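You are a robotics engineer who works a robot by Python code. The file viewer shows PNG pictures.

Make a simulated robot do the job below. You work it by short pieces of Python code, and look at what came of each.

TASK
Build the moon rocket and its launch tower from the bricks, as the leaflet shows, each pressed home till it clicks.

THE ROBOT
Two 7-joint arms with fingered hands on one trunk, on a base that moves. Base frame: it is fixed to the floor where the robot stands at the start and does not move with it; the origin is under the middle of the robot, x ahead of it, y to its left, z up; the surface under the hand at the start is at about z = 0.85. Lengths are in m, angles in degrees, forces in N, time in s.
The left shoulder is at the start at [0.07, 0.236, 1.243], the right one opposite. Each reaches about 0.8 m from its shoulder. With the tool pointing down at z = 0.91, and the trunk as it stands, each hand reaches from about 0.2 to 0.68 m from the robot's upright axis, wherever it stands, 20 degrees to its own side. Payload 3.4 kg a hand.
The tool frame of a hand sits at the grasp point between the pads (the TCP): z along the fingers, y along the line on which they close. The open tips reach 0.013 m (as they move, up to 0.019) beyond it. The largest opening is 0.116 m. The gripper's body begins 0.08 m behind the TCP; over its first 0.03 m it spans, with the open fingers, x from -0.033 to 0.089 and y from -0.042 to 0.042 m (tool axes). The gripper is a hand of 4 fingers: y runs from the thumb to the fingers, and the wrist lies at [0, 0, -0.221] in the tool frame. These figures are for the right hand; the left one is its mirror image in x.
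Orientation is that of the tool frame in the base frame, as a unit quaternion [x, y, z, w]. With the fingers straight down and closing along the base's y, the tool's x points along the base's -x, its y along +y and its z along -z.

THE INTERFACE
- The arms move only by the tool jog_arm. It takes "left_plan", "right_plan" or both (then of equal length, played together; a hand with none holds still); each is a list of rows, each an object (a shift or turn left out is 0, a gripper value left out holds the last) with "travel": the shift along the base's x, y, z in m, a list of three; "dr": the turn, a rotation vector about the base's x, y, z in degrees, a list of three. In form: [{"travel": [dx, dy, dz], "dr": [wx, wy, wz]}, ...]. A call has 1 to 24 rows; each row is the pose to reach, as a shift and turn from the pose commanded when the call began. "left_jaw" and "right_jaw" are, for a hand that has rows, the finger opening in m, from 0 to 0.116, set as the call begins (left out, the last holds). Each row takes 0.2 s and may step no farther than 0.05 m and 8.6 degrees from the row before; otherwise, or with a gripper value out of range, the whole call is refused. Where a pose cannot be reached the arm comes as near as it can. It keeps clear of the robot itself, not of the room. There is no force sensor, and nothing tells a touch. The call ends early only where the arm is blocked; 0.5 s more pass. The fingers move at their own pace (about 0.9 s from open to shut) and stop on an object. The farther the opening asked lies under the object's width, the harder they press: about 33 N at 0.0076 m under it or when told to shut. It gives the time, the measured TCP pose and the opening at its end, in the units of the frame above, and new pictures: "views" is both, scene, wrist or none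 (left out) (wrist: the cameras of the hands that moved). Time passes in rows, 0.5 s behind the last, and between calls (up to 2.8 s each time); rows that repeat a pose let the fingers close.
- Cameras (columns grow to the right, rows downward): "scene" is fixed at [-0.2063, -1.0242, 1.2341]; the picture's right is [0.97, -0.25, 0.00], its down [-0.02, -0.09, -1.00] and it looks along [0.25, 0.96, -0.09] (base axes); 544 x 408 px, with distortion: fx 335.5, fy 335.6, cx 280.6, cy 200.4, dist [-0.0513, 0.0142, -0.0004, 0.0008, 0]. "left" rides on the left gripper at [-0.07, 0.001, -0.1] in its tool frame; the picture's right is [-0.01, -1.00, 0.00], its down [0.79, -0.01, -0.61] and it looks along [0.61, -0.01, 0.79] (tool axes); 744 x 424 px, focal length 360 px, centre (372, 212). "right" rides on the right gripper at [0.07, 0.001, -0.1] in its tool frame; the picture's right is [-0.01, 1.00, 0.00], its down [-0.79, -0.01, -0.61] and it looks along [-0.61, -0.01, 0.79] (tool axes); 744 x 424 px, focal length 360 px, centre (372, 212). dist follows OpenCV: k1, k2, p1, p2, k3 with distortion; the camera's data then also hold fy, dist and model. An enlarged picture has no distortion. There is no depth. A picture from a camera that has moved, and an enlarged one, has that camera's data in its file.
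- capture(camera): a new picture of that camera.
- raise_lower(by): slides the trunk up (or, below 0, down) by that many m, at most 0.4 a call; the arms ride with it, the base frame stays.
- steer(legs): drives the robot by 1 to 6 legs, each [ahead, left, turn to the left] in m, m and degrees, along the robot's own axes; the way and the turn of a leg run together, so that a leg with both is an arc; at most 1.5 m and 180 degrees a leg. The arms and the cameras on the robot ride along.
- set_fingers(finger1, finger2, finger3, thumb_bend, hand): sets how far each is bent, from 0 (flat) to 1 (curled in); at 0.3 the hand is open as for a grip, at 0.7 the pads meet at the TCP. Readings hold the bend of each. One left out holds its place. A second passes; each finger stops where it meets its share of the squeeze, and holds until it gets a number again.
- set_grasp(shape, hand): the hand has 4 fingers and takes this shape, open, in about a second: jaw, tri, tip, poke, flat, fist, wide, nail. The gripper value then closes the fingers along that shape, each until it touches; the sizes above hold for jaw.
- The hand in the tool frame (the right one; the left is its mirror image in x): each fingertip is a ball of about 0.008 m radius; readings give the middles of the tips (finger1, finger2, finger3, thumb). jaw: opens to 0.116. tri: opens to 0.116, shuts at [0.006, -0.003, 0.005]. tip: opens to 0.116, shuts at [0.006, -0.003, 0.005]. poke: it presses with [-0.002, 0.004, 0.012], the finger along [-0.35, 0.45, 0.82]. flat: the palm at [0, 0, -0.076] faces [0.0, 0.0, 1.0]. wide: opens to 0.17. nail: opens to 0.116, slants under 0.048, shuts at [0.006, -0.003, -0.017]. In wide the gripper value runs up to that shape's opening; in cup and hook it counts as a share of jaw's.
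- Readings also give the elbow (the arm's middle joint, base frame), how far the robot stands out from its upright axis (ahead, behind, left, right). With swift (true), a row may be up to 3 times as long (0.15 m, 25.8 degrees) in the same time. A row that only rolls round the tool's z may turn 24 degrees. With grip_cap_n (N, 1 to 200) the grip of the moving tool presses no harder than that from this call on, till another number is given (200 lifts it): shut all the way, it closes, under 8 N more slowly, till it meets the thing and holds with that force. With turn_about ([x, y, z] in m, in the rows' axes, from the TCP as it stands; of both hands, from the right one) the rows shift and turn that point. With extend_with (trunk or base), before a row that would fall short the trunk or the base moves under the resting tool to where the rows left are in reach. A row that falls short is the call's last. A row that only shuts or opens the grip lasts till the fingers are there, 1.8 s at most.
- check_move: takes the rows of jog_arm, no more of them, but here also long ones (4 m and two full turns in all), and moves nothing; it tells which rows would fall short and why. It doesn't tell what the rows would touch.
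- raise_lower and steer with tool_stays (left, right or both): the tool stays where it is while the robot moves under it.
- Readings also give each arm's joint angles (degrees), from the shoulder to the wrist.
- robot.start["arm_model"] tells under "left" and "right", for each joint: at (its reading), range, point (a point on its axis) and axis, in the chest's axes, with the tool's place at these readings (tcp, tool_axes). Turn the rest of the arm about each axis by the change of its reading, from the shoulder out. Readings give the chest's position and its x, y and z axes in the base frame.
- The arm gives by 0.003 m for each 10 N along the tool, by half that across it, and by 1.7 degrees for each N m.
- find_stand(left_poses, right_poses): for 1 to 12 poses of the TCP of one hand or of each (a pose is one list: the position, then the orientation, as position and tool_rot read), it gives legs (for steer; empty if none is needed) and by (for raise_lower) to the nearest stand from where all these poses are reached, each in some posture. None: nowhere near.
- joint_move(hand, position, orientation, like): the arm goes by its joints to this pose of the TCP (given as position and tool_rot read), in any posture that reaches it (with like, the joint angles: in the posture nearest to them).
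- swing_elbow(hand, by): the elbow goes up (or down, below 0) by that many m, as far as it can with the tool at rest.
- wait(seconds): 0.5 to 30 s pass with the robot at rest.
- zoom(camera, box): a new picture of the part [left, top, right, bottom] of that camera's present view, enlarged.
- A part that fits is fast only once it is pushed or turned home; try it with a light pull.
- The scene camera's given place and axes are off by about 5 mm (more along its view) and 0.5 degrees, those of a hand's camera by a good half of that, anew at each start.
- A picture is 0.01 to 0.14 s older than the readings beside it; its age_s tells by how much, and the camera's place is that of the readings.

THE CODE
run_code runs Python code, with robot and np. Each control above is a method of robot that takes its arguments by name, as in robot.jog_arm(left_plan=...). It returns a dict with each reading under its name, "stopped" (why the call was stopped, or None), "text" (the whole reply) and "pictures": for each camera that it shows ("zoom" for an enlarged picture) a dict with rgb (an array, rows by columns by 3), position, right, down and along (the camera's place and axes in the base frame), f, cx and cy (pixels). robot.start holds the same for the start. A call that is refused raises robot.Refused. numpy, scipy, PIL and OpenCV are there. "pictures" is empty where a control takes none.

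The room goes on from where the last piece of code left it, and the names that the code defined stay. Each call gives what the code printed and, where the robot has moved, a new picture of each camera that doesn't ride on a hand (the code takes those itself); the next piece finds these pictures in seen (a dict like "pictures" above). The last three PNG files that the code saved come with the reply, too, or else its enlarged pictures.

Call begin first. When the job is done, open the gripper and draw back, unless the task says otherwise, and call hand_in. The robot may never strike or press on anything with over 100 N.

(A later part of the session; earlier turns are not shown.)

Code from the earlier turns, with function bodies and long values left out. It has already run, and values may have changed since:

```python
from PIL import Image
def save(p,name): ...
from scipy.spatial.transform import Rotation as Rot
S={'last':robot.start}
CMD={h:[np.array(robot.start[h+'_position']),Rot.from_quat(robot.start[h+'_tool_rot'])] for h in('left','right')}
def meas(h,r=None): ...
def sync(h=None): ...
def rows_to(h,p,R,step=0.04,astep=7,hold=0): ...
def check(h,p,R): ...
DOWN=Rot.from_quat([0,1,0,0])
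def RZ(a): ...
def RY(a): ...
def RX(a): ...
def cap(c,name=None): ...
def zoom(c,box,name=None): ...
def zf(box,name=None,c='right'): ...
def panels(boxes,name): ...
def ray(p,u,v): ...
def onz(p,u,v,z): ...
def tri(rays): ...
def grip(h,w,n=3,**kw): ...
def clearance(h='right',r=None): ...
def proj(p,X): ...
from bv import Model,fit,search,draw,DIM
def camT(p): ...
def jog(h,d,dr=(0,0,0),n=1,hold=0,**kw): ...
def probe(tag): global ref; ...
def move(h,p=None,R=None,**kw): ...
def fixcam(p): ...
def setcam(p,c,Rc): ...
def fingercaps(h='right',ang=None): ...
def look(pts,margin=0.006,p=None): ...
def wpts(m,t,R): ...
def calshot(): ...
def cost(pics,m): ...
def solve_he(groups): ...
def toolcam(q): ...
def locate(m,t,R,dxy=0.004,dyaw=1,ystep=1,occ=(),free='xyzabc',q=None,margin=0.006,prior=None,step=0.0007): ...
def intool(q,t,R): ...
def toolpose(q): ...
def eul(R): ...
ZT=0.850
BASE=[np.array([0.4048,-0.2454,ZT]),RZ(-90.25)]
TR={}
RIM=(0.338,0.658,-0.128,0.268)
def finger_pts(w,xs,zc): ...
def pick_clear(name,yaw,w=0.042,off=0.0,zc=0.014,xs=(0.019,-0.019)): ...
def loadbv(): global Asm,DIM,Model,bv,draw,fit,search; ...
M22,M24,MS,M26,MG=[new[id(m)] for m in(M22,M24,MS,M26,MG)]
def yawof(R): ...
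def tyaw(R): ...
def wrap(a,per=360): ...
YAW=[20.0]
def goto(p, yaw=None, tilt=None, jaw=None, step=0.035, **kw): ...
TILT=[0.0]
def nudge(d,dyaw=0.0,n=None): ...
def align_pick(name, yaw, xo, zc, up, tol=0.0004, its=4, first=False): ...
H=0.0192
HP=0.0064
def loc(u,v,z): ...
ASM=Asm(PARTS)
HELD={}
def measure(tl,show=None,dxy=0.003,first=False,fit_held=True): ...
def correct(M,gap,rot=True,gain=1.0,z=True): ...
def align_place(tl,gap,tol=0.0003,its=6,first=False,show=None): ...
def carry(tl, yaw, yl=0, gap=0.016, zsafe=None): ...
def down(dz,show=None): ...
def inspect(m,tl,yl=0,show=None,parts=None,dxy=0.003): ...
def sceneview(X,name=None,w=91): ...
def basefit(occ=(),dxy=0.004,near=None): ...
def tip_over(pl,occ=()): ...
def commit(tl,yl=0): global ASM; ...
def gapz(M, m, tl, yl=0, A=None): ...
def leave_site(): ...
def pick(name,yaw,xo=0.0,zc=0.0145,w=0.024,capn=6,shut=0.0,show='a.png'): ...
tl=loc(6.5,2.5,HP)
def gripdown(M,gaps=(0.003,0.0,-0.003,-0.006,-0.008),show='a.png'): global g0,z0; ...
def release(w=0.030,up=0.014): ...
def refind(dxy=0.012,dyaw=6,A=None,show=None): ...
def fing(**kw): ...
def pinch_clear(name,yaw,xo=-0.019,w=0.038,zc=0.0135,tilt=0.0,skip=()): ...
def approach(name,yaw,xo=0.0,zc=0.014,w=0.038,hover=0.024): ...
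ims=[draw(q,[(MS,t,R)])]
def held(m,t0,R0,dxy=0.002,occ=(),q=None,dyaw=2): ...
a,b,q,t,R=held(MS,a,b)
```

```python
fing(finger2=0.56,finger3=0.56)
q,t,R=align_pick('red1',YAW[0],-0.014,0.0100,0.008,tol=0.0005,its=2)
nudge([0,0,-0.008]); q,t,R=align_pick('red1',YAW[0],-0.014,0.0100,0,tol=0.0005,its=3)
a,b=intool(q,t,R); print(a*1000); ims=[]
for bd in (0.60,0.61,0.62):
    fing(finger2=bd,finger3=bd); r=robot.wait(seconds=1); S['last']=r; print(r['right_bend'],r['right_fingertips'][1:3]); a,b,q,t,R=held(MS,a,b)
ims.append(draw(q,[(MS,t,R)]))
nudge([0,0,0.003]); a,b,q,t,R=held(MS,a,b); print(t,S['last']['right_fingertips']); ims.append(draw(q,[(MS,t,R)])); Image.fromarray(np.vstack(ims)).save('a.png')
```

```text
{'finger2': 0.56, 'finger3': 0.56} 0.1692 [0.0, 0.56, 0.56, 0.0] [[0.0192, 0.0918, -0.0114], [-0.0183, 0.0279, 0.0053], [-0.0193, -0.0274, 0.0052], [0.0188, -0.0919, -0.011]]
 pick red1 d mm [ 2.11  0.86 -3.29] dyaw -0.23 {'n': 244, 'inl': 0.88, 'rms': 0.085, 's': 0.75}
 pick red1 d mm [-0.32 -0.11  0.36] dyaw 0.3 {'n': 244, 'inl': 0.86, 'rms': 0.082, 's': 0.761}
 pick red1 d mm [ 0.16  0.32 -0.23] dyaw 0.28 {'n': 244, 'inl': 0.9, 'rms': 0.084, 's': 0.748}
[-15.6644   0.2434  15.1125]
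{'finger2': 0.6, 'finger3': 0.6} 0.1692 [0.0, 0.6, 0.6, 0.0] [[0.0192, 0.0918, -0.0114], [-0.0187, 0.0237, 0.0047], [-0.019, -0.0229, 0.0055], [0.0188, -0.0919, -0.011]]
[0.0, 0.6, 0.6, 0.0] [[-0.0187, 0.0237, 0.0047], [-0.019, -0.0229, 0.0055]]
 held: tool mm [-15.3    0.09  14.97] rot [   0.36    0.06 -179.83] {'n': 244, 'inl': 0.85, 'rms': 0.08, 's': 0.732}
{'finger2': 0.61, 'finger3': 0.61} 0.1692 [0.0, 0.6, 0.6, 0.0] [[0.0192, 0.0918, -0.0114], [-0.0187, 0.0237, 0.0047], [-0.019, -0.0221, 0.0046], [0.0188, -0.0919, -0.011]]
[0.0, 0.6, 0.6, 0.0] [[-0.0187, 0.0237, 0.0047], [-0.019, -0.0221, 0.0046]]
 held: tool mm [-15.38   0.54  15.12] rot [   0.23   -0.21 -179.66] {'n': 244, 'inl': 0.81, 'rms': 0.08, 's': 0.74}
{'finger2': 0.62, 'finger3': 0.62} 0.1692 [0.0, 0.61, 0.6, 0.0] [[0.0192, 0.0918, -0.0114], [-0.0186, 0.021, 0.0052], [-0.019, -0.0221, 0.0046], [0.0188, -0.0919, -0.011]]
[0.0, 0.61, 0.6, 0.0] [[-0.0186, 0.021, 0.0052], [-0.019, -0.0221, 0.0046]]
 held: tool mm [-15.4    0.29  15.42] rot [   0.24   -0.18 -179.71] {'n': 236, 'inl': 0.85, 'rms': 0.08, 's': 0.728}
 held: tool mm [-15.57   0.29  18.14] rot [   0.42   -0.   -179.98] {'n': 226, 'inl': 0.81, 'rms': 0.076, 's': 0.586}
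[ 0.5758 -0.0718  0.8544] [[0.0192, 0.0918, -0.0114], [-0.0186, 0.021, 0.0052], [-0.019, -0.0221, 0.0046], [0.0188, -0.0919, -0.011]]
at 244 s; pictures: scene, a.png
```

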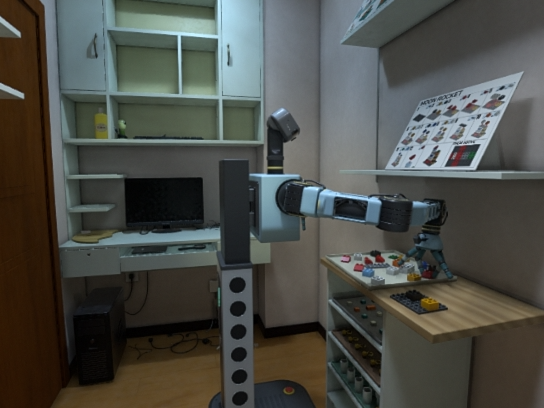

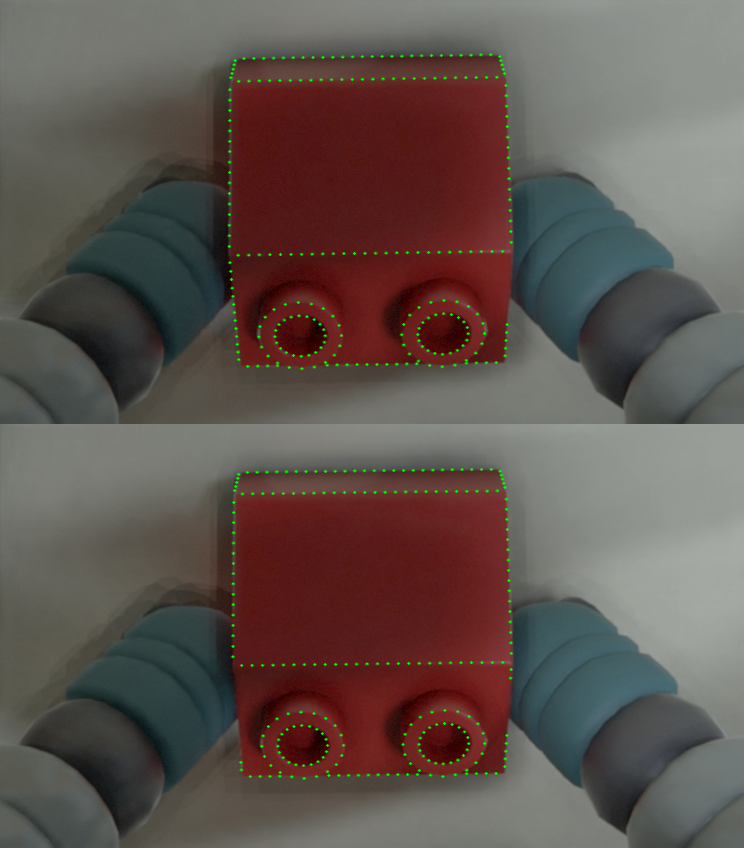

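```python
nudge([0,0,-0.003]); ims=[]; a=a-[0,0,0.003]
for bd in (0.645,0.68):
    fing(finger2=bd,finger3=bd); r=robot.wait(seconds=1); S['last']=r; print(r['right_bend'],r['right_fingertips'][1:3]); a,b,q,t,R=held(MS,a,b); ims.append(draw(q,[(MS,t,R)]))
nudge([0,0,0.004]); a,b,q,t,R=held(MS,a,b); print(t,S['last']['right_fingertips']); ims.append(draw(q,[(MS,t,R)])); Image.fromarray(np.vstack(ims)).save('a.png')
```

```text
{'finger2': 0.645, 'finger3': 0.645} 0.1693 [0.0, 0.62, 0.62, 0.0] [[0.0192, 0.0918, -0.0114], [-0.0191, 0.0192, 0.0048], [-0.0193, -0.0192, 0.0056], [0.0188, -0.0919, -0.011]]
[0.0, 0.62, 0.62, 0.0] [[-0.0194, 0.0184, 0.0048], [-0.019, -0.0205, 0.0045]]
 held: tool mm [-16.28  -0.04  16.66] rot [  0.47  -0.01 179.88] {'n': 215, 'inl': 0.86, 'rms': 0.083, 's': 0.678}
{'finger2': 0.68, 'finger3': 0.68} 0.1693 [0.0, 0.62, 0.63, 0.0] [[0.0192, 0.0918, -0.0114], [-0.0199, 0.0198, 0.0068], [-0.0188, -0.0182, 0.0064], [0.0188, -0.0919, -0.011]]
[0.0, 0.62, 0.63, 0.0] [[-0.0196, 0.0178, 0.0072], [-0.0197, -0.0173, 0.0058]]
 held: tool mm [-16.32   0.54  16.9 ] rot [   0.27   -0.14 -179.96] {'n': 210, 'inl': 0.87, 'rms': 0.085, 's': 0.718}
 held: tool mm [-16.63   0.24  17.94] rot [  0.37   0.57 179.96] {'n': 209, 'inl': 0.89, 'rms': 0.083, 's': 0.738}
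[ 0.5756 -0.071   0.8539] [[0.0192, 0.0918, -0.0114], [-0.0196, 0.0178, 0.0072], [-0.0188, -0.0181, 0.0067], [0.0188, -0.0919, -0.011]]
at 250 s; pictures: scene, a.png
```

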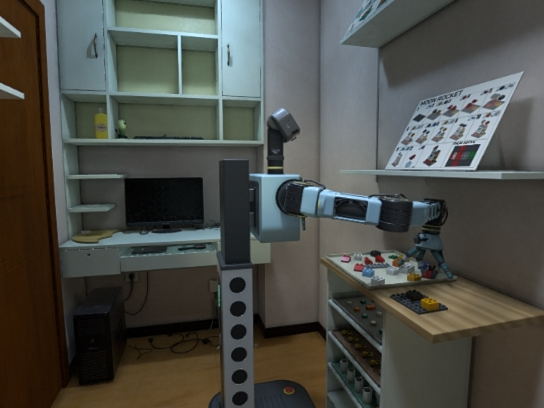

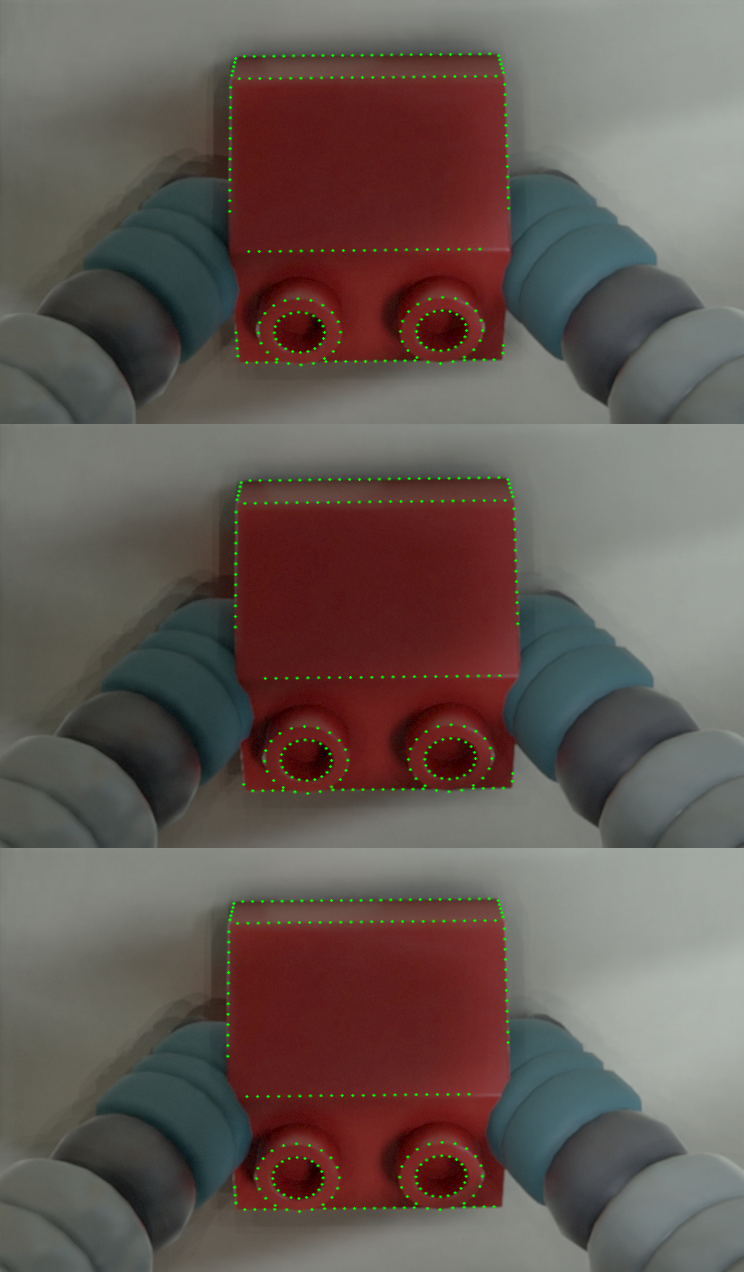

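```python
for i in range(2):
    nudge([0,0,0.003]); a,b,q,t,R=held(MS,a,b,dxy=0.003); print(t,S['last']['right_fingertips'][1:3],S['last']['right_bend'])
draw(q,[(MS,t,R)],'a.png'); sceneview(t+[0,0,0.01],'b.png');
```

```text
held: tool mm [-16.38   0.23  17.81] rot [   0.19   -0.14 -179.98] {'n': 217, 'inl': 0.85, 'rms': 0.077, 's': 0.727}
[ 0.5765 -0.0714  0.8577] [[-0.0196, 0.0178, 0.0072], [-0.0188, -0.0181, 0.0067]] [0.0, 0.63, 0.63, 0.0]
 held: tool mm [-16.39   0.21  17.82] rot [  0.31  -0.12 179.96] {'n': 210, 'inl': 0.89, 'rms': 0.081, 's': 0.747}
[ 0.5768 -0.0713  0.8607] [[-0.0196, 0.0178, 0.0072], [-0.0188, -0.0181, 0.0067]] [0.0, 0.63, 0.63, 0.0]
at 251 s; pictures: scene, a.png, b.png
```

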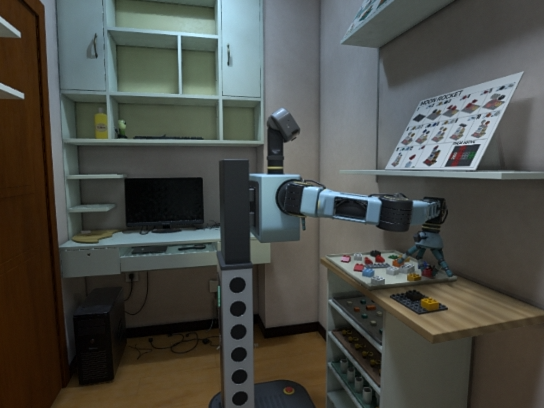

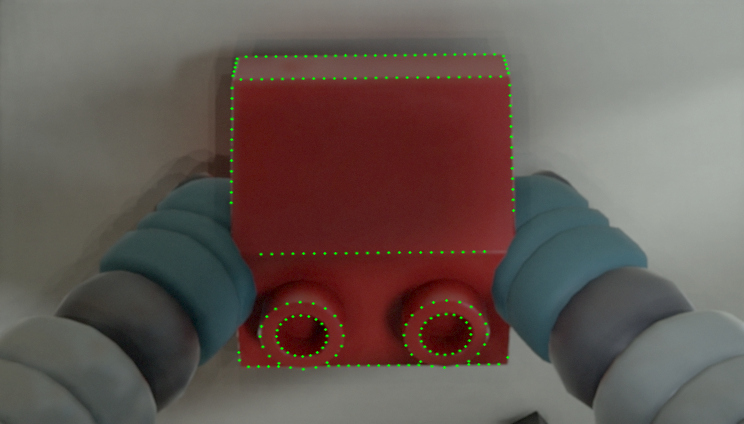

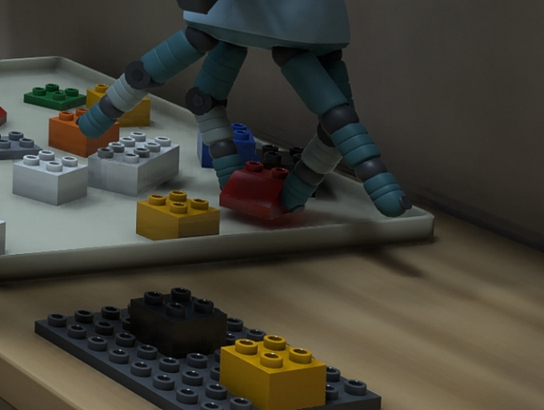

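```python
HELD.clear(); HELD.update(m=MS,t=a,R=b,name='red1'); TR.pop('red1')
def correct(M,gap,rot=True,gain=1.0,z=True,off=(0,0)):
    d=M['Rb'].apply(np.array([off[0],off[1],gap])-M['e'])*[gain,gain,1 if z else 0]; dr=-M['Rb'].apply(M['er']) if rot else np.zeros(3)
    arm=M['th']-M['tp']; d=d+arm-Rot.from_rotvec(dr,degrees=True).apply(arm)
    YAW[0]+=dr[2]
    return jog('right',d,dr=dr,n=max(1,int(np.ceil(np.linalg.norm(d)/0.004)),int(np.linalg.norm(dr)/4)+1),hold=1)
def align_place(tl,gap,tol=0.00035,its=6,first=False,show=None,off=(0,0)):
    for i in range(its):
        M=measure(tl,first=first and i==0,show=show); err=np.linalg.norm(M['e'][:2]-off)
        if M['ib']['inl']<0.4 or M['ih']['inl']<0.45: measure(tl,show='a.png'); raise RuntimeError('poor fit')
        if err<tol and abs(M['e'][2]-gap)<0.0008 and np.abs(M['er']).max()<0.7: return M
        if i<its-1: correct(M,gap,rot=np.abs(M['er']).max()>0.4,gain=1.0 if err>0.001 else 0.7,off=off)
    return M
tl=loc(0.5,2.5,HP); carry(tl,-88,yl=180,gap=0.028)
M=align_place(tl,0.028,tol=0.0006,first=True,its=3,off=(-0.0015,0)); correct(M,0.0065,off=(-0.0012,0))
M=align_place(tl,0.0062,show='a.png')
```

```text
hand yaw -87.7 [71.3, 96.3, -74.3, 122.8, 97.3, -83.3, 23.8]
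 off mm [ 0.67  0.42 29.25] rot [-0.34 -1.02 -0.26] | in hand [-16.    0.3  17. ] | base [ 0.4047 -0.2436  0.8497] [ -0.07  -0.03 -87.7 ] | fit (207, 0.8) (1481, 0.81)
 off mm [-1.98  0.48 28.45] rot [1.92 2.22 1.42] | in hand [-15.7   0.9  16.9] | base [ 0.4055 -0.2421  0.8501] [ -0.11   0.09 -87.72] | fit (215, 0.75) (1452, 0.8)
 off mm [-1.51  0.34 28.06] rot [-1.3  -2.34 -1.19] | in hand [-16.    0.4  17. ] | base [ 0.4055 -0.2442  0.8509] [  0.09   0.02 -87.58] | fit (213, 0.78) (1370, 0.81)
 off mm [-1.81 -0.62  6.2 ] rot [0.   0.03 0.07] | in hand [-16.    0.4  16.9] | base [ 0.4034 -0.2432  0.8508] [ -0.04   0.02 -87.66] | fit (216, 0.74) (1484, 0.76)
 off mm [ 0.04 -0.42  6.47] rot [-0.2  -0.36 -0.04] | in hand [-16.    0.4  16.9] | base [ 0.4028 -0.2437  0.8494] [ -0.04   0.07 -87.72] | fit (212, 0.82) (1503, 0.79)
 off mm [0.18 0.54 6.02] rot [ 0.18 -0.62  0.35] | in hand [-16.1   0.5  17. ] | base [ 0.4037 -0.2437  0.8505] [  0.01   0.04 -87.73] | fit (217, 0.79) (1436, 0.77)
 off mm [-0.23  0.16  5.97] rot [ 0.7  -0.02  0.51] | in hand [-16.2   0.7  17.1] | base [ 0.4047 -0.2432  0.8495] [ -0.08   0.15 -87.88] | fit (212, 0.79) (1502, 0.75)
 off mm [-0.25 -0.14  5.83] rot [-1.1   0.2  -0.28] | in hand [-16.    0.4  16.9] | base [ 0.4038 -0.2441  0.8495] [ -0.14   0.03 -88.04] | fit (211, 0.79) (1430, 0.78)
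 off mm [-0.7   0.24  7.01] rot [-0.39  0.15 -0.41] | in hand [-16.    0.3  16.8] | base [ 0.4051 -0.2435  0.8511] [ -0.03  -0.05 -88.05] | fit (219, 0.79) (1442, 0.76)
at 267 s; pictures: scene, a.png
```

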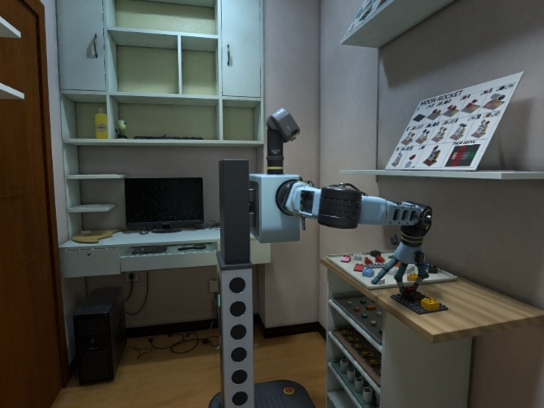

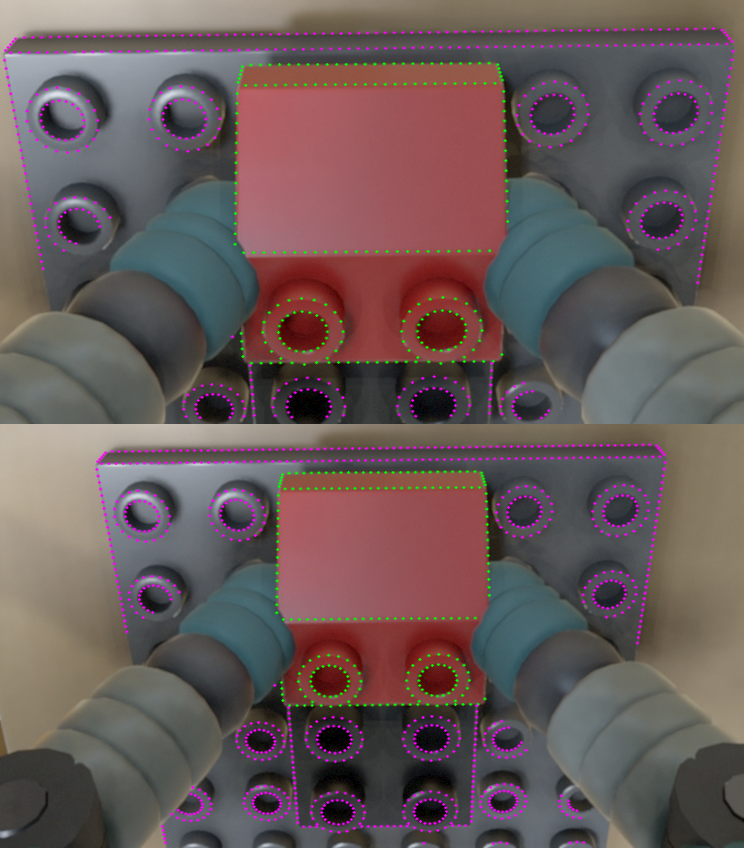

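```python
correct(M,0.0055,rot=False,gain=0.8); M=measure(tl)
M=gripdown(M,gaps=(0.003,0.0,-0.003,-0.006))
```

```text
off mm [-0.12 -0.81  5.46] rot [0.58 0.14 0.17] | in hand [-16.2   0.6  17.1] | base [ 0.4037 -0.2449  0.8507] [ -0.08   0.06 -87.97] | fit (214, 0.79) (1429, 0.77)
cmd gap mm 3.0 tips -0.0021 0.1692 off mm [-0.01  0.02  4.03] rot [ 0.03 -0.78 -0.32] | in hand [-16.2   0.4  16.6] | base [ 0.4039 -0.244   0.8496] [ -0.05   0.08 -87.59] | fit (210, 0.8) (1492, 0.77)
cmd gap mm 0.0 tips -0.0021 0.1692 off mm [-0.16 -0.01  3.99] rot [ 0.09 -0.44 -0.22] | in hand [-16.    0.4  16.2] | base [ 0.4027 -0.2436  0.8504] [ -0.11   0.08 -87.55] | fit (215, 0.79) (1446, 0.77)
cmd gap mm -3.0 tips -0.0022 0.1692 off mm [-0.31  0.19  3.7 ] rot [0.8  2.36 0.48] | in hand [-15.8   0.8  16.1] | base [ 0.4031 -0.2444  0.8492] [ -0.01   0.08 -87.59] | fit (210, 0.73) (1463, 0.76)
cmd gap mm -6.0 tips -0.0024 0.1692 off mm [-0.13 -0.03  3.66] rot [ 0.07 -0.06 -0.28] | in hand [-15.9   0.7  15.7] | base [ 0.4041 -0.2441  0.8504] [  0.02   0.06 -87.6 ] | fit (215, 0.77) (1431, 0.78)
at 270 s; pictures: scene, a.png
```

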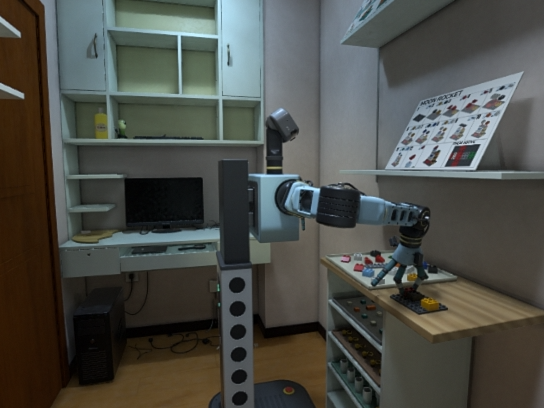

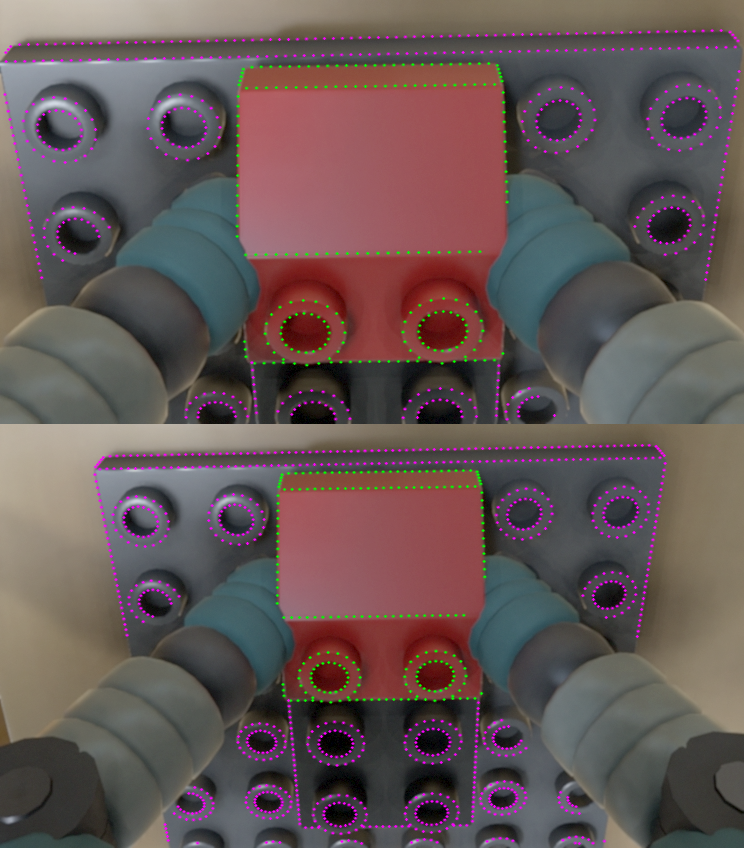

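```python
jog('right',[0,0,0.0092],n=4,hold=1); M=measure(tl)
fing(finger2=0.60,finger3=0.60); nudge([0,0,0.002]); fing(finger2=0.55,finger3=0.55); nudge([0,0,0.014],n=4)
M=inspect(MS,tl,yl=180,show='a.png',dxy=0.005); print(gapz(M,MS,tl,180)); sceneview(BASE[0]+BASE[1].apply(tl),'b.png');
```

```text
off mm [-0.16 -0.05  3.71] rot [-0.07 -0.04 -0.34] | in hand [-16.1   0.6  16.5] | base [ 0.4042 -0.2439  0.849 ] [  0.01   0.03 -87.85] | fit (211, 0.79) (1505, 0.76)
{'finger2': 0.6, 'finger3': 0.6} 0.1692 [0.0, 0.61, 0.6, 0.0] [[0.0192, 0.0918, -0.0114], [-0.0192, 0.022, 0.0054], [-0.0193, -0.0217, 0.0054], [0.0188, -0.0919, -0.011]]
{'finger2': 0.55, 'finger3': 0.55} 0.1692 [0.0, 0.54, 0.54, 0.0] [[0.0192, 0.0918, -0.0114], [-0.0194, 0.0315, 0.0047], [-0.0196, -0.0311, 0.0048], [0.0188, -0.0919, -0.011]]
 placed: off mm [ 0.01 -0.01  4.75] rot [-2.47 -0.9   0.11] | base [ 0.4057 -0.2438  0.8501] [ -0.1    0.01 -87.97] | fit (226, 0.77) (1696, 0.78)
(1.63, 0.39)
at 276 s; pictures: scene, a.png, b.png
```

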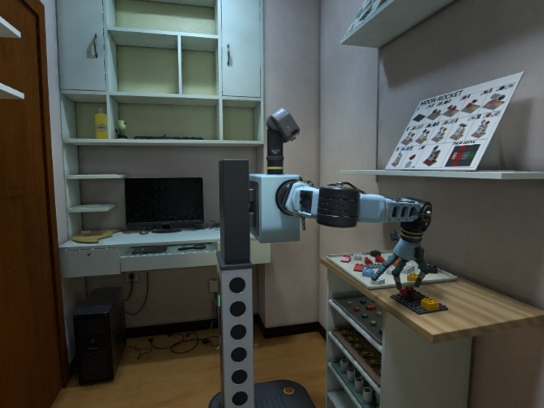

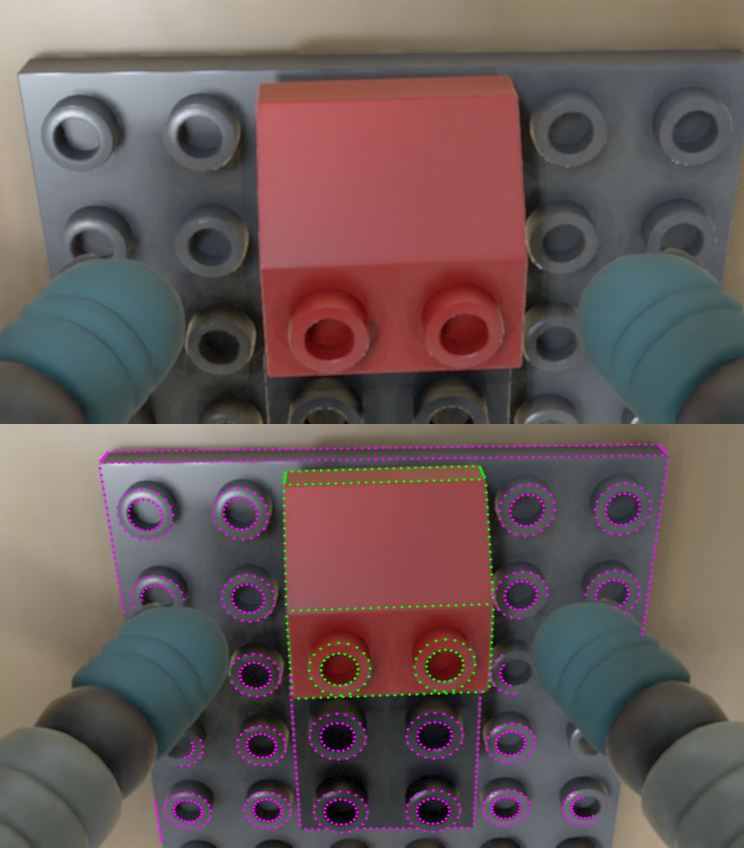

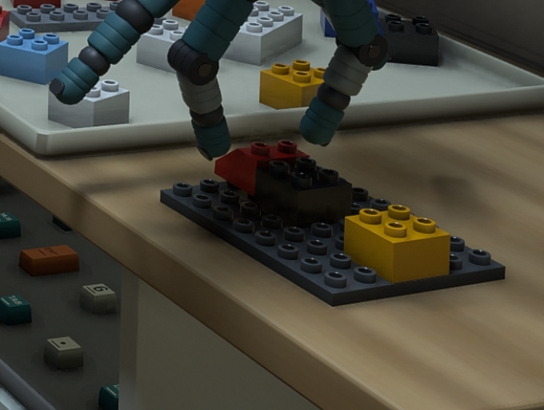

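```python
TIP=np.array([0.0015,0.0015,0.0062])
def shape(s):
    r=robot.set_grasp(shape=s,hand='right'); S['last']=r; return r
def poke(pl,m,tl,yl,gaps,yaw=None,start=0.010,setshape=True,pic=True):
    # pl: place of the thumb tip's middle when the piece is home (plate frame)
    occ=[(m,BASE[0]+BASE[1].apply(tl+[0,0,0.002]),BASE[1]*RZ(yl))] if m else []
    yaw=YAW[0] if yaw is None else yaw; Rt=RZ(yaw)*DOWN; p=BASE[0]+BASE[1].apply(pl)-Rt.apply(TIP)
    if setshape:
        c=CMD['right'][0].copy(); goto([c[0],c[1],max(c[2],p[2]+0.024)],step=0.012); goto(p+[0,0,0.024],yaw,tilt=0); shape('poke')
    goto(p+[0,0,start],yaw,tilt=0,step=0.01)
    for i in range(3):
        e,ib,Rb=tip_over(pl,occ); print(' tip',(e*1000).round(2),ib)
        if ib['inl']<0.35: raise RuntimeError('poor fit')
        if np.linalg.norm(e[:2])<0.0007 or i==2: break
        nudge(-0.8*Rb.apply([e[0],e[1],0]))
    z0=CMD['right'][0][2]; g0=e[2]; ims=[]
    for g in gaps:
        dz=g-(g0+CMD['right'][0][2]-z0); r=jog('right',[0,0,dz],n=max(2,int(abs(dz)/0.003)),hold=1)
        e,ib,Rb=tip_over(pl,occ); print(' cmd',g*1000,(e*1000).round(2),r['right_fingertips'][3],ib['inl'])
        if pic: ims.append(sceneview(BASE[0]+BASE[1].apply(pl)-[0,0,0.01])['rgb'][90:330,160:380])
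    if pic: Image.fromarray((255*(np.hstack(ims)/255)**0.6).astype(np.uint8)).save('c.png')
    return e
pl=tl+RZ(180).apply([-0.005,0,H+0.0115])
e=poke(pl,MS,tl,180,(0.004,0.001,-0.002,-0.005,-0.008))
```

```text
tip [0.2  1.47 9.74] {'n': 835, 'inl': 0.76, 'rms': 0.094}
 tip [0.09 1.37 9.53] {'n': 829, 'inl': 0.76, 'rms': 0.098}
 tip [-0.03 -0.18  9.69] {'n': 849, 'inl': 0.78, 'rms': 0.095}
 cmd 4.0 [-0.13 -0.56  4.64] [0.0004, -0.0005, 0.006] 0.69
 cmd 1.0 [-0.4   0.36  1.8 ] [0.0007, 0.0008, 0.0067] 0.58
 cmd -2.0 [-0.67  0.29  0.79] [0.0011, 0.0015, 0.0049] 0.57
 cmd -5.0 [-0.24  0.13 -0.47] [0.0022, 0.0007, 0.0053] 0.59
 cmd -8.0 [-1.26 -0.03 -1.88] [0.0001, 0.0025, 0.0062] 0.54
at 286 s; pictures: scene, c.png
```

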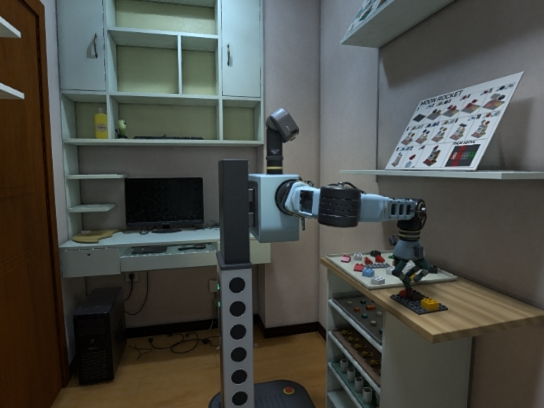

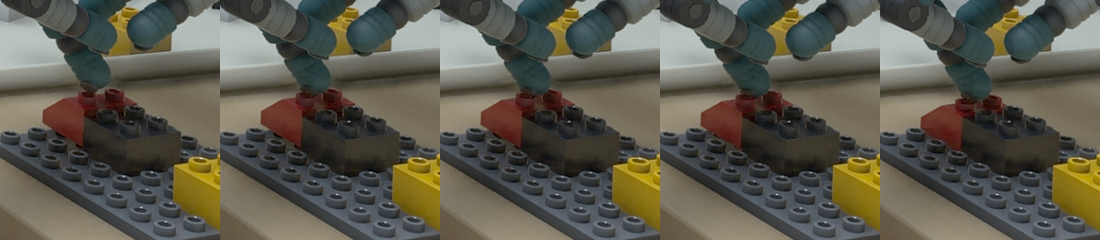

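```python
occ=[(MS,BASE[0]+BASE[1].apply(tl),BASE[1]*RZ(180))]
for dz in (-0.003,0.005,0.005,0.004,0.006):
    r=jog('right',[0,0,dz],n=3,hold=1); tb,Rb,ib,q=basefit(occ,near=BASE[0]+BASE[1].apply(pl)); tp,tR=toolpose(q)
    print(dz,((Rb.inv().apply(tp+tR.apply(TIP)-tb)-pl)*1000).round(2),tb,eul(Rb),ib['inl'])
nudge([0,0,0.012]); shape('jaw')
M=inspect(MS,tl,yl=180,show='a.png',dxy=0.005); print(gapz(M,MS,tl,180)); sceneview(BASE[0]+BASE[1].apply(tl),'b.png');
```

```text
-0.003 [-1.2  -0.23 -2.78] [ 0.4031 -0.2436  0.85  ] [ -0.04  -0.01 -87.61] 0.57
0.005 [-1.15  1.27 -2.17] [ 0.4017 -0.2447  0.85  ] [ -0.05   0.05 -87.71] 0.55
0.005 [-1.07  1.27  0.08] [ 0.4017 -0.2459  0.8505] [ -1.08  -0.66 -87.27] 0.32
0.004 [-1.34  2.71  3.58] [ 0.4025 -0.2471  0.8507] [  1.53  -0.72 -86.91] 0.34
0.006 [-0.1   3.54  8.85] [ 0.4015 -0.2457  0.8495] [  0.47  -1.08 -87.3 ] 0.28
 placed: off mm [-0.17 -1.49  0.77] rot [1.49 0.69 1.27] | base [ 0.4003 -0.245   0.848 ] [ -1.17   1.69 -88.47] | fit (226, 0.66) (2081, 0.34)
(0.7, 0.56)
at 294 s; pictures: scene, a.png, b.png
```

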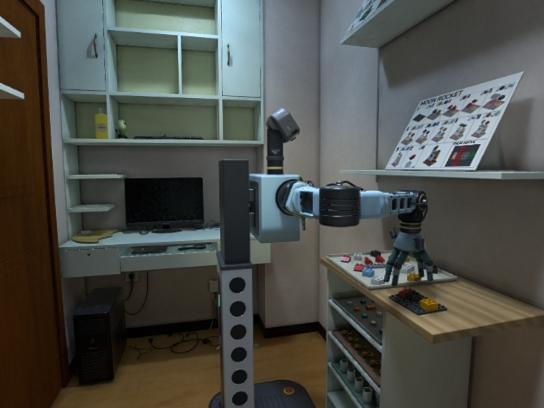

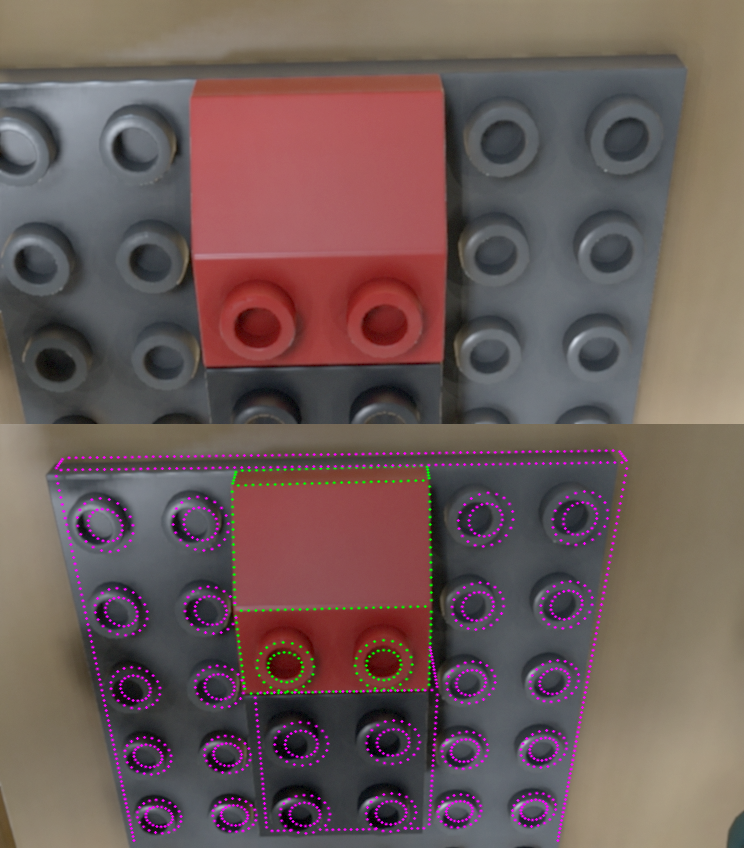

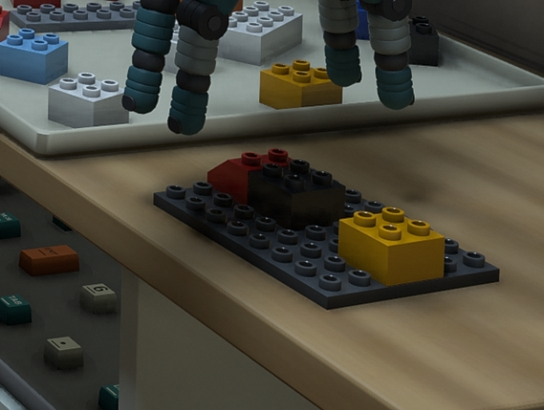

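```python
def findbase(qs,A,occf,dxy=0.003):
    best=None
    for dx,dy,st in ((dxy,1,0.0007),(0.010,5,0.001)):
        tb,Rb=BASE; occ=occf(tb,Rb)
        tb,Rb,s=search(qs[0],A,tb,Rb,dxy=dx,dyaw=dy,ystep=1,occ=occ,step=st); occ=occf(tb,Rb)
        tb,Rb,ib=fit(qs,A,tb,Rb,free='xyzc',rngs=(.0015,.001,.001),occ=occ)
        tb,Rb,ib=fit(qs,A,tb,Rb,rngs=(.001,.0008,.0005,.0003),occ=occf(tb,Rb),prior=[1,1,1,.001,.001,1]); ib['s']=s
        if best is None or ib['inl']>best[2]['inl']: best=(tb,Rb,ib)
        if ib['inl']>0.6: break
    tb,Rb,ib=best
    if ib['inl']>0.45 and np.abs(eul(Rb)[:2]).max()<1.0: BASE[:]=[np.array([tb[0],tb[1],0.5*(tb[2]+ZT)]),RZ(yawof(Rb))]
    return best
def twoviews(m,th,Rh,A,seat):
    p=fixcam(cap('right')); q=look(wpts(m,th,Rh),0.008,p); W=wpts(A,*BASE); W=W[np.linalg.norm((W-seat)*[1,1,0.8],axis=1)<0.06]
    q2=look(np.vstack([W,wpts(m,th,Rh)]),0.003,p); setcam(q2,*camT(q)); q2['raw']=q['raw']; return q,q2
def inspect(m,tl,yl=0,show=None,parts=None,dxy=0.004):
    A=Asm(parts) if parts else ASM; tb,Rb=BASE; th=tb+Rb.apply(tl); q,q2=twoviews(m,th,Rb*RZ(yl),A,th)
    tb,Rb,ib=findbase([q2,q],A,lambda tb,Rb:[(m,tb+Rb.apply(tl+[0,0,0.001]),Rb*RZ(yl))],dxy)
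    th=tb+Rb.apply(tl); Rh=Rb*RZ(yl); occ=[(A,tb,Rb)]; out=[]
    for g in (0,0.001,0.002,0.003,0.0045):
        t,R,inf=fit(q,m,th+[0,0,g],Rh,free='z',rngs=(.0008,.0005,.0003),occ=occ,kinds=(0,1,2)); out.append((inf['inl'],float((Rb.inv().apply(t-tb)-tl)[2])))
    ginl,gap=max(out)
    th,Rh,ih=fit(q,m,th+[0,0,gap],Rh,rngs=(.001,.0008,.0005,.0003),occ=occ,kinds=(0,1,2))
    e=Rb.inv().apply(th-tb)-tl; er=(Rb.inv()*Rh*RZ(yl).inv()).as_rotvec(degrees=True)
    print(' placed: GAP mm',round(gap*1000,2),ginl,'| free fit',(e*1000).round(2),'rot',er.round(2),ih['inl'],'| base',tb,eul(Rb),(ib['n'],ib['inl']))
    if show: Image.fromarray(np.vstack([(255*(q['rgb']/255)**0.6).astype(np.uint8),draw(q2,[(m,th,Rh),(A,tb,Rb)])])).save(show)
    return dict(gap=gap,ginl=ginl,e=e,er=er,Rb=Rb,tb=tb,th=th,Rh=Rh,tp=toolpose(q)[0],ih=ih,ib=ib,q=q,q2=q2)
def basefit(occ=(),dxy=0.004,near=None):
    p=fixcam(cap('right')); W=wpts(ASM,*BASE)
    if near is not None: W=W[np.linalg.norm((W-near)*[1,1,0.8],axis=1)<0.08]
    q=look(W,0.003,p); return findbase([q],ASM,lambda tb,Rb:occ,dxy)+(q,)
def measure(tl,show=None,dxy=0.003,first=False):
    m=HELD['m']; tp,tR=meas('right'); q,q2=twoviews(m,tp+tR.apply(HELD['t']),tR*HELD['R'],ASM,BASE[0]+BASE[1].apply(tl))
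    tp,tR=toolpose(q); th,Rh=tp+tR.apply(HELD['t']),tR*HELD['R']; occ=[(ASM,*BASE)]
    t1_,R1_,i1=fit(q,m,th,Rh,rngs=(.0008,.0005,.0004,.0003),occ=occ,prior=[1,1,1,.003,.003,.003])
    if i1['inl']<0.7:
        t2,R2,i2,_=locate(m,th,Rh,dxy=0.003,dyaw=3,q=q,step=0.0005,occ=occ)
        if i2['inl']>i1['inl']+0.03: t1_,R1_,i1=t2,R2,i2
    th,Rh,ih=t1_,R1_,i1
    if ih['inl']>0.5: HELD['t'],HELD['R']=intool(q,th,Rh)
    tb,Rb,ib=findbase([q2,q],ASM,lambda tb,Rb:[(m,th,Rh)],0.005 if first else dxy)
    if show: Image.fromarray(np.vstack([draw(q,[(m,th,Rh),(ASM,tb,Rb)]),draw(q2,[(m,th,Rh),(ASM,tb,Rb)])])).save(show)
    e=Rb.inv().apply(th-tb)-tl; Rr=Rb.inv()*Rh
    per=360 if m is MS else (90 if m.nx==m.ny else 180)
    yl=HELD.get('yl',0); yl=yl+round((yawof(Rr)-yl)/per)*per
    er=(Rr*RZ(yl).inv()).as_rotvec(degrees=True)
    print(' off mm',(e*1000).round(2),'rot',er.round(2),'| in hand',(HELD['t']*1000).round(1),'| base',tb,eul(Rb),'| fit',(ih['n'],ih['inl']),(ib['n'],ib['inl']))
    return dict(e=e,er=er,Rb=Rb,tb=tb,th=th,Rh=Rh,tp=tp,ih=ih,ib=ib,q=q,q2=q2)
M=inspect(MS,tl,yl=180,show='a.png')
```

```text
placed: GAP mm 1.1 0.78 | free fit [-0.19 -0.    1.28] rot [-0.33  0.49 -0.1 ] 0.8 | base [ 0.3994 -0.2453  0.8501] [ -0.     0.   -87.56] (2038, 0.82)
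at 294 s; pictures: a.png
```

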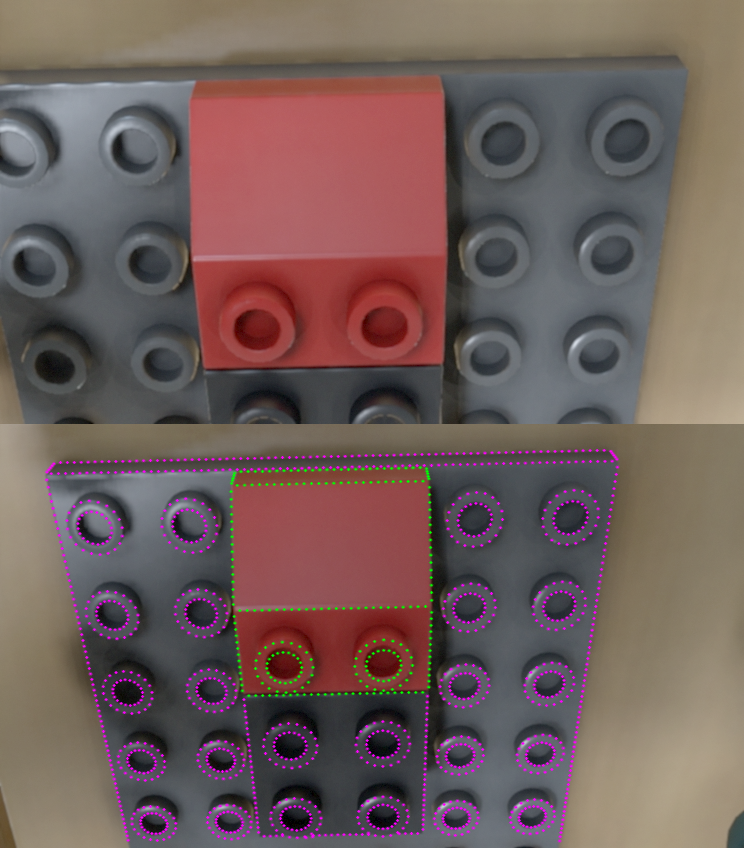

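```python
e=poke(pl,MS,tl,180,(-0.002,-0.008,-0.011,-0.014,-0.017))
def unpoke(up=0.036):
    jog('right',[0,0,0.018],n=6,hold=1); nudge([0,0,up-0.018]); shape('jaw')
unpoke(0.042); M=inspect(MS,tl,yl=180,show='a.png')
```

```text
tip [-0.31  0.61  9.73] {'n': 1053, 'inl': 0.55, 'rms': 0.103, 's': 0.522}
 cmd -2.0 [-0.22  0.83 -1.72] [0.0009, 0.0003, 0.0061] 0.52
 cmd -8.0 [-0.67 -1.13 -3.46] [0.0022, 0.0023, 0.0049] 0.56
 cmd -11.0 [-0.93 -0.49 -3.14] [0.0009, 0.0016, 0.0052] 0.53
 cmd -14.0 [-1.09 -0.76 -3.07] [0.0009, 0.0016, 0.0052] 0.52
 cmd -17.0 [-0.89 -1.52 -3.64] [0.0013, 0.0029, 0.005] 0.52
 placed: GAP mm 1.12 0.72 | free fit [-0.18  0.15  1.2 ] rot [0.14 0.69 0.07] 0.71 | base [ 0.391  -0.247   0.8491] [ -0.01   0.   -88.56] (2103, 0.8)
at 307 s; pictures: scene, c.png, a.png
```

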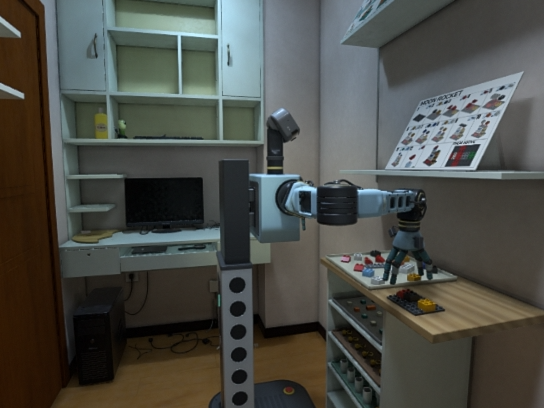

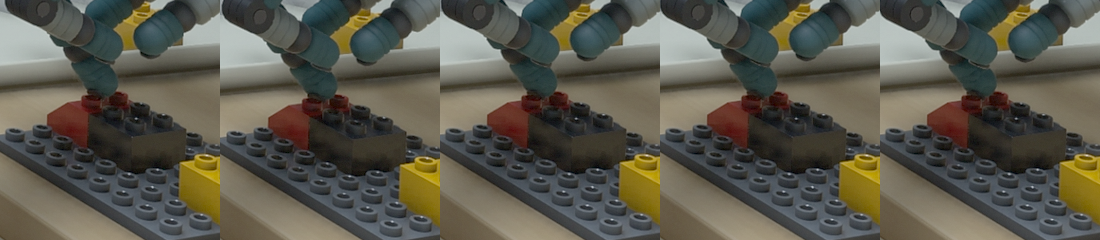

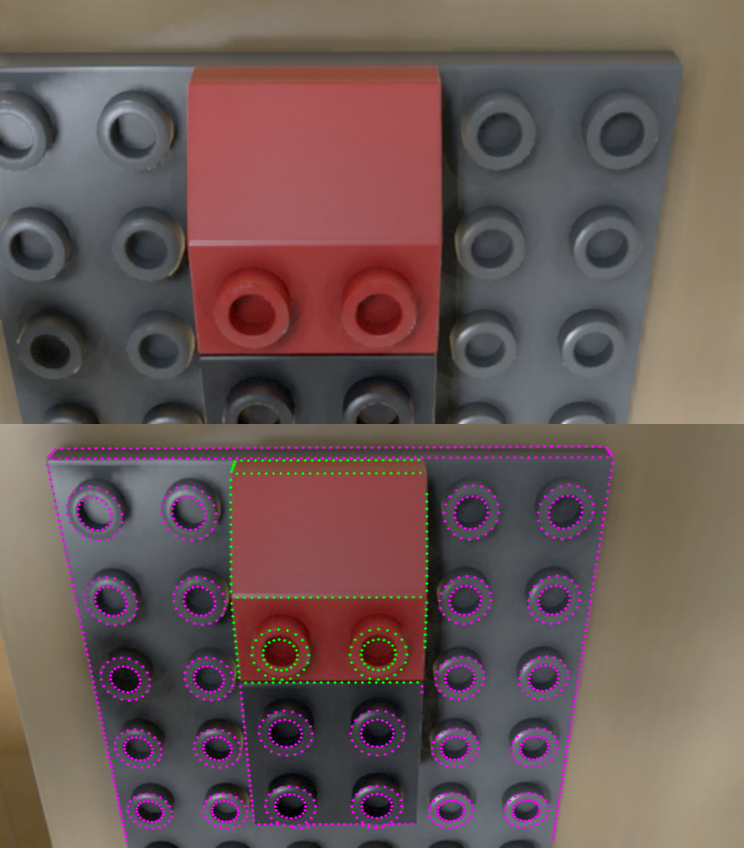

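```python
seam=BASE[0]+BASE[1].apply(loc(1.5,1.5,HP+0.01))
goto([0.41,seam[1],0.925],0,tilt=0); goto([0.40,seam[1],0.905],0,tilt=-40)
M=inspect(MS,tl,yl=180,show='a.png')
q=look(np.array([seam+[0,0.03,0.012],seam+[0,-0.03,-0.012]]),0.002); Image.fromarray((255*(q['rgb'][::-1,::-1]/255)**0.5).astype(np.uint8)).save('b.png')
```

```text
placed: GAP mm 0.56 0.64 | free fit [-0.82  2.31 -1.29] rot [ 0.5   1.25 -0.08] 0.83 | base [ 0.3917 -0.2477  0.8511] [  0.    -0.01 -88.68] (1280, 0.6)
at 312 s; pictures: scene, a.png, b.png
```

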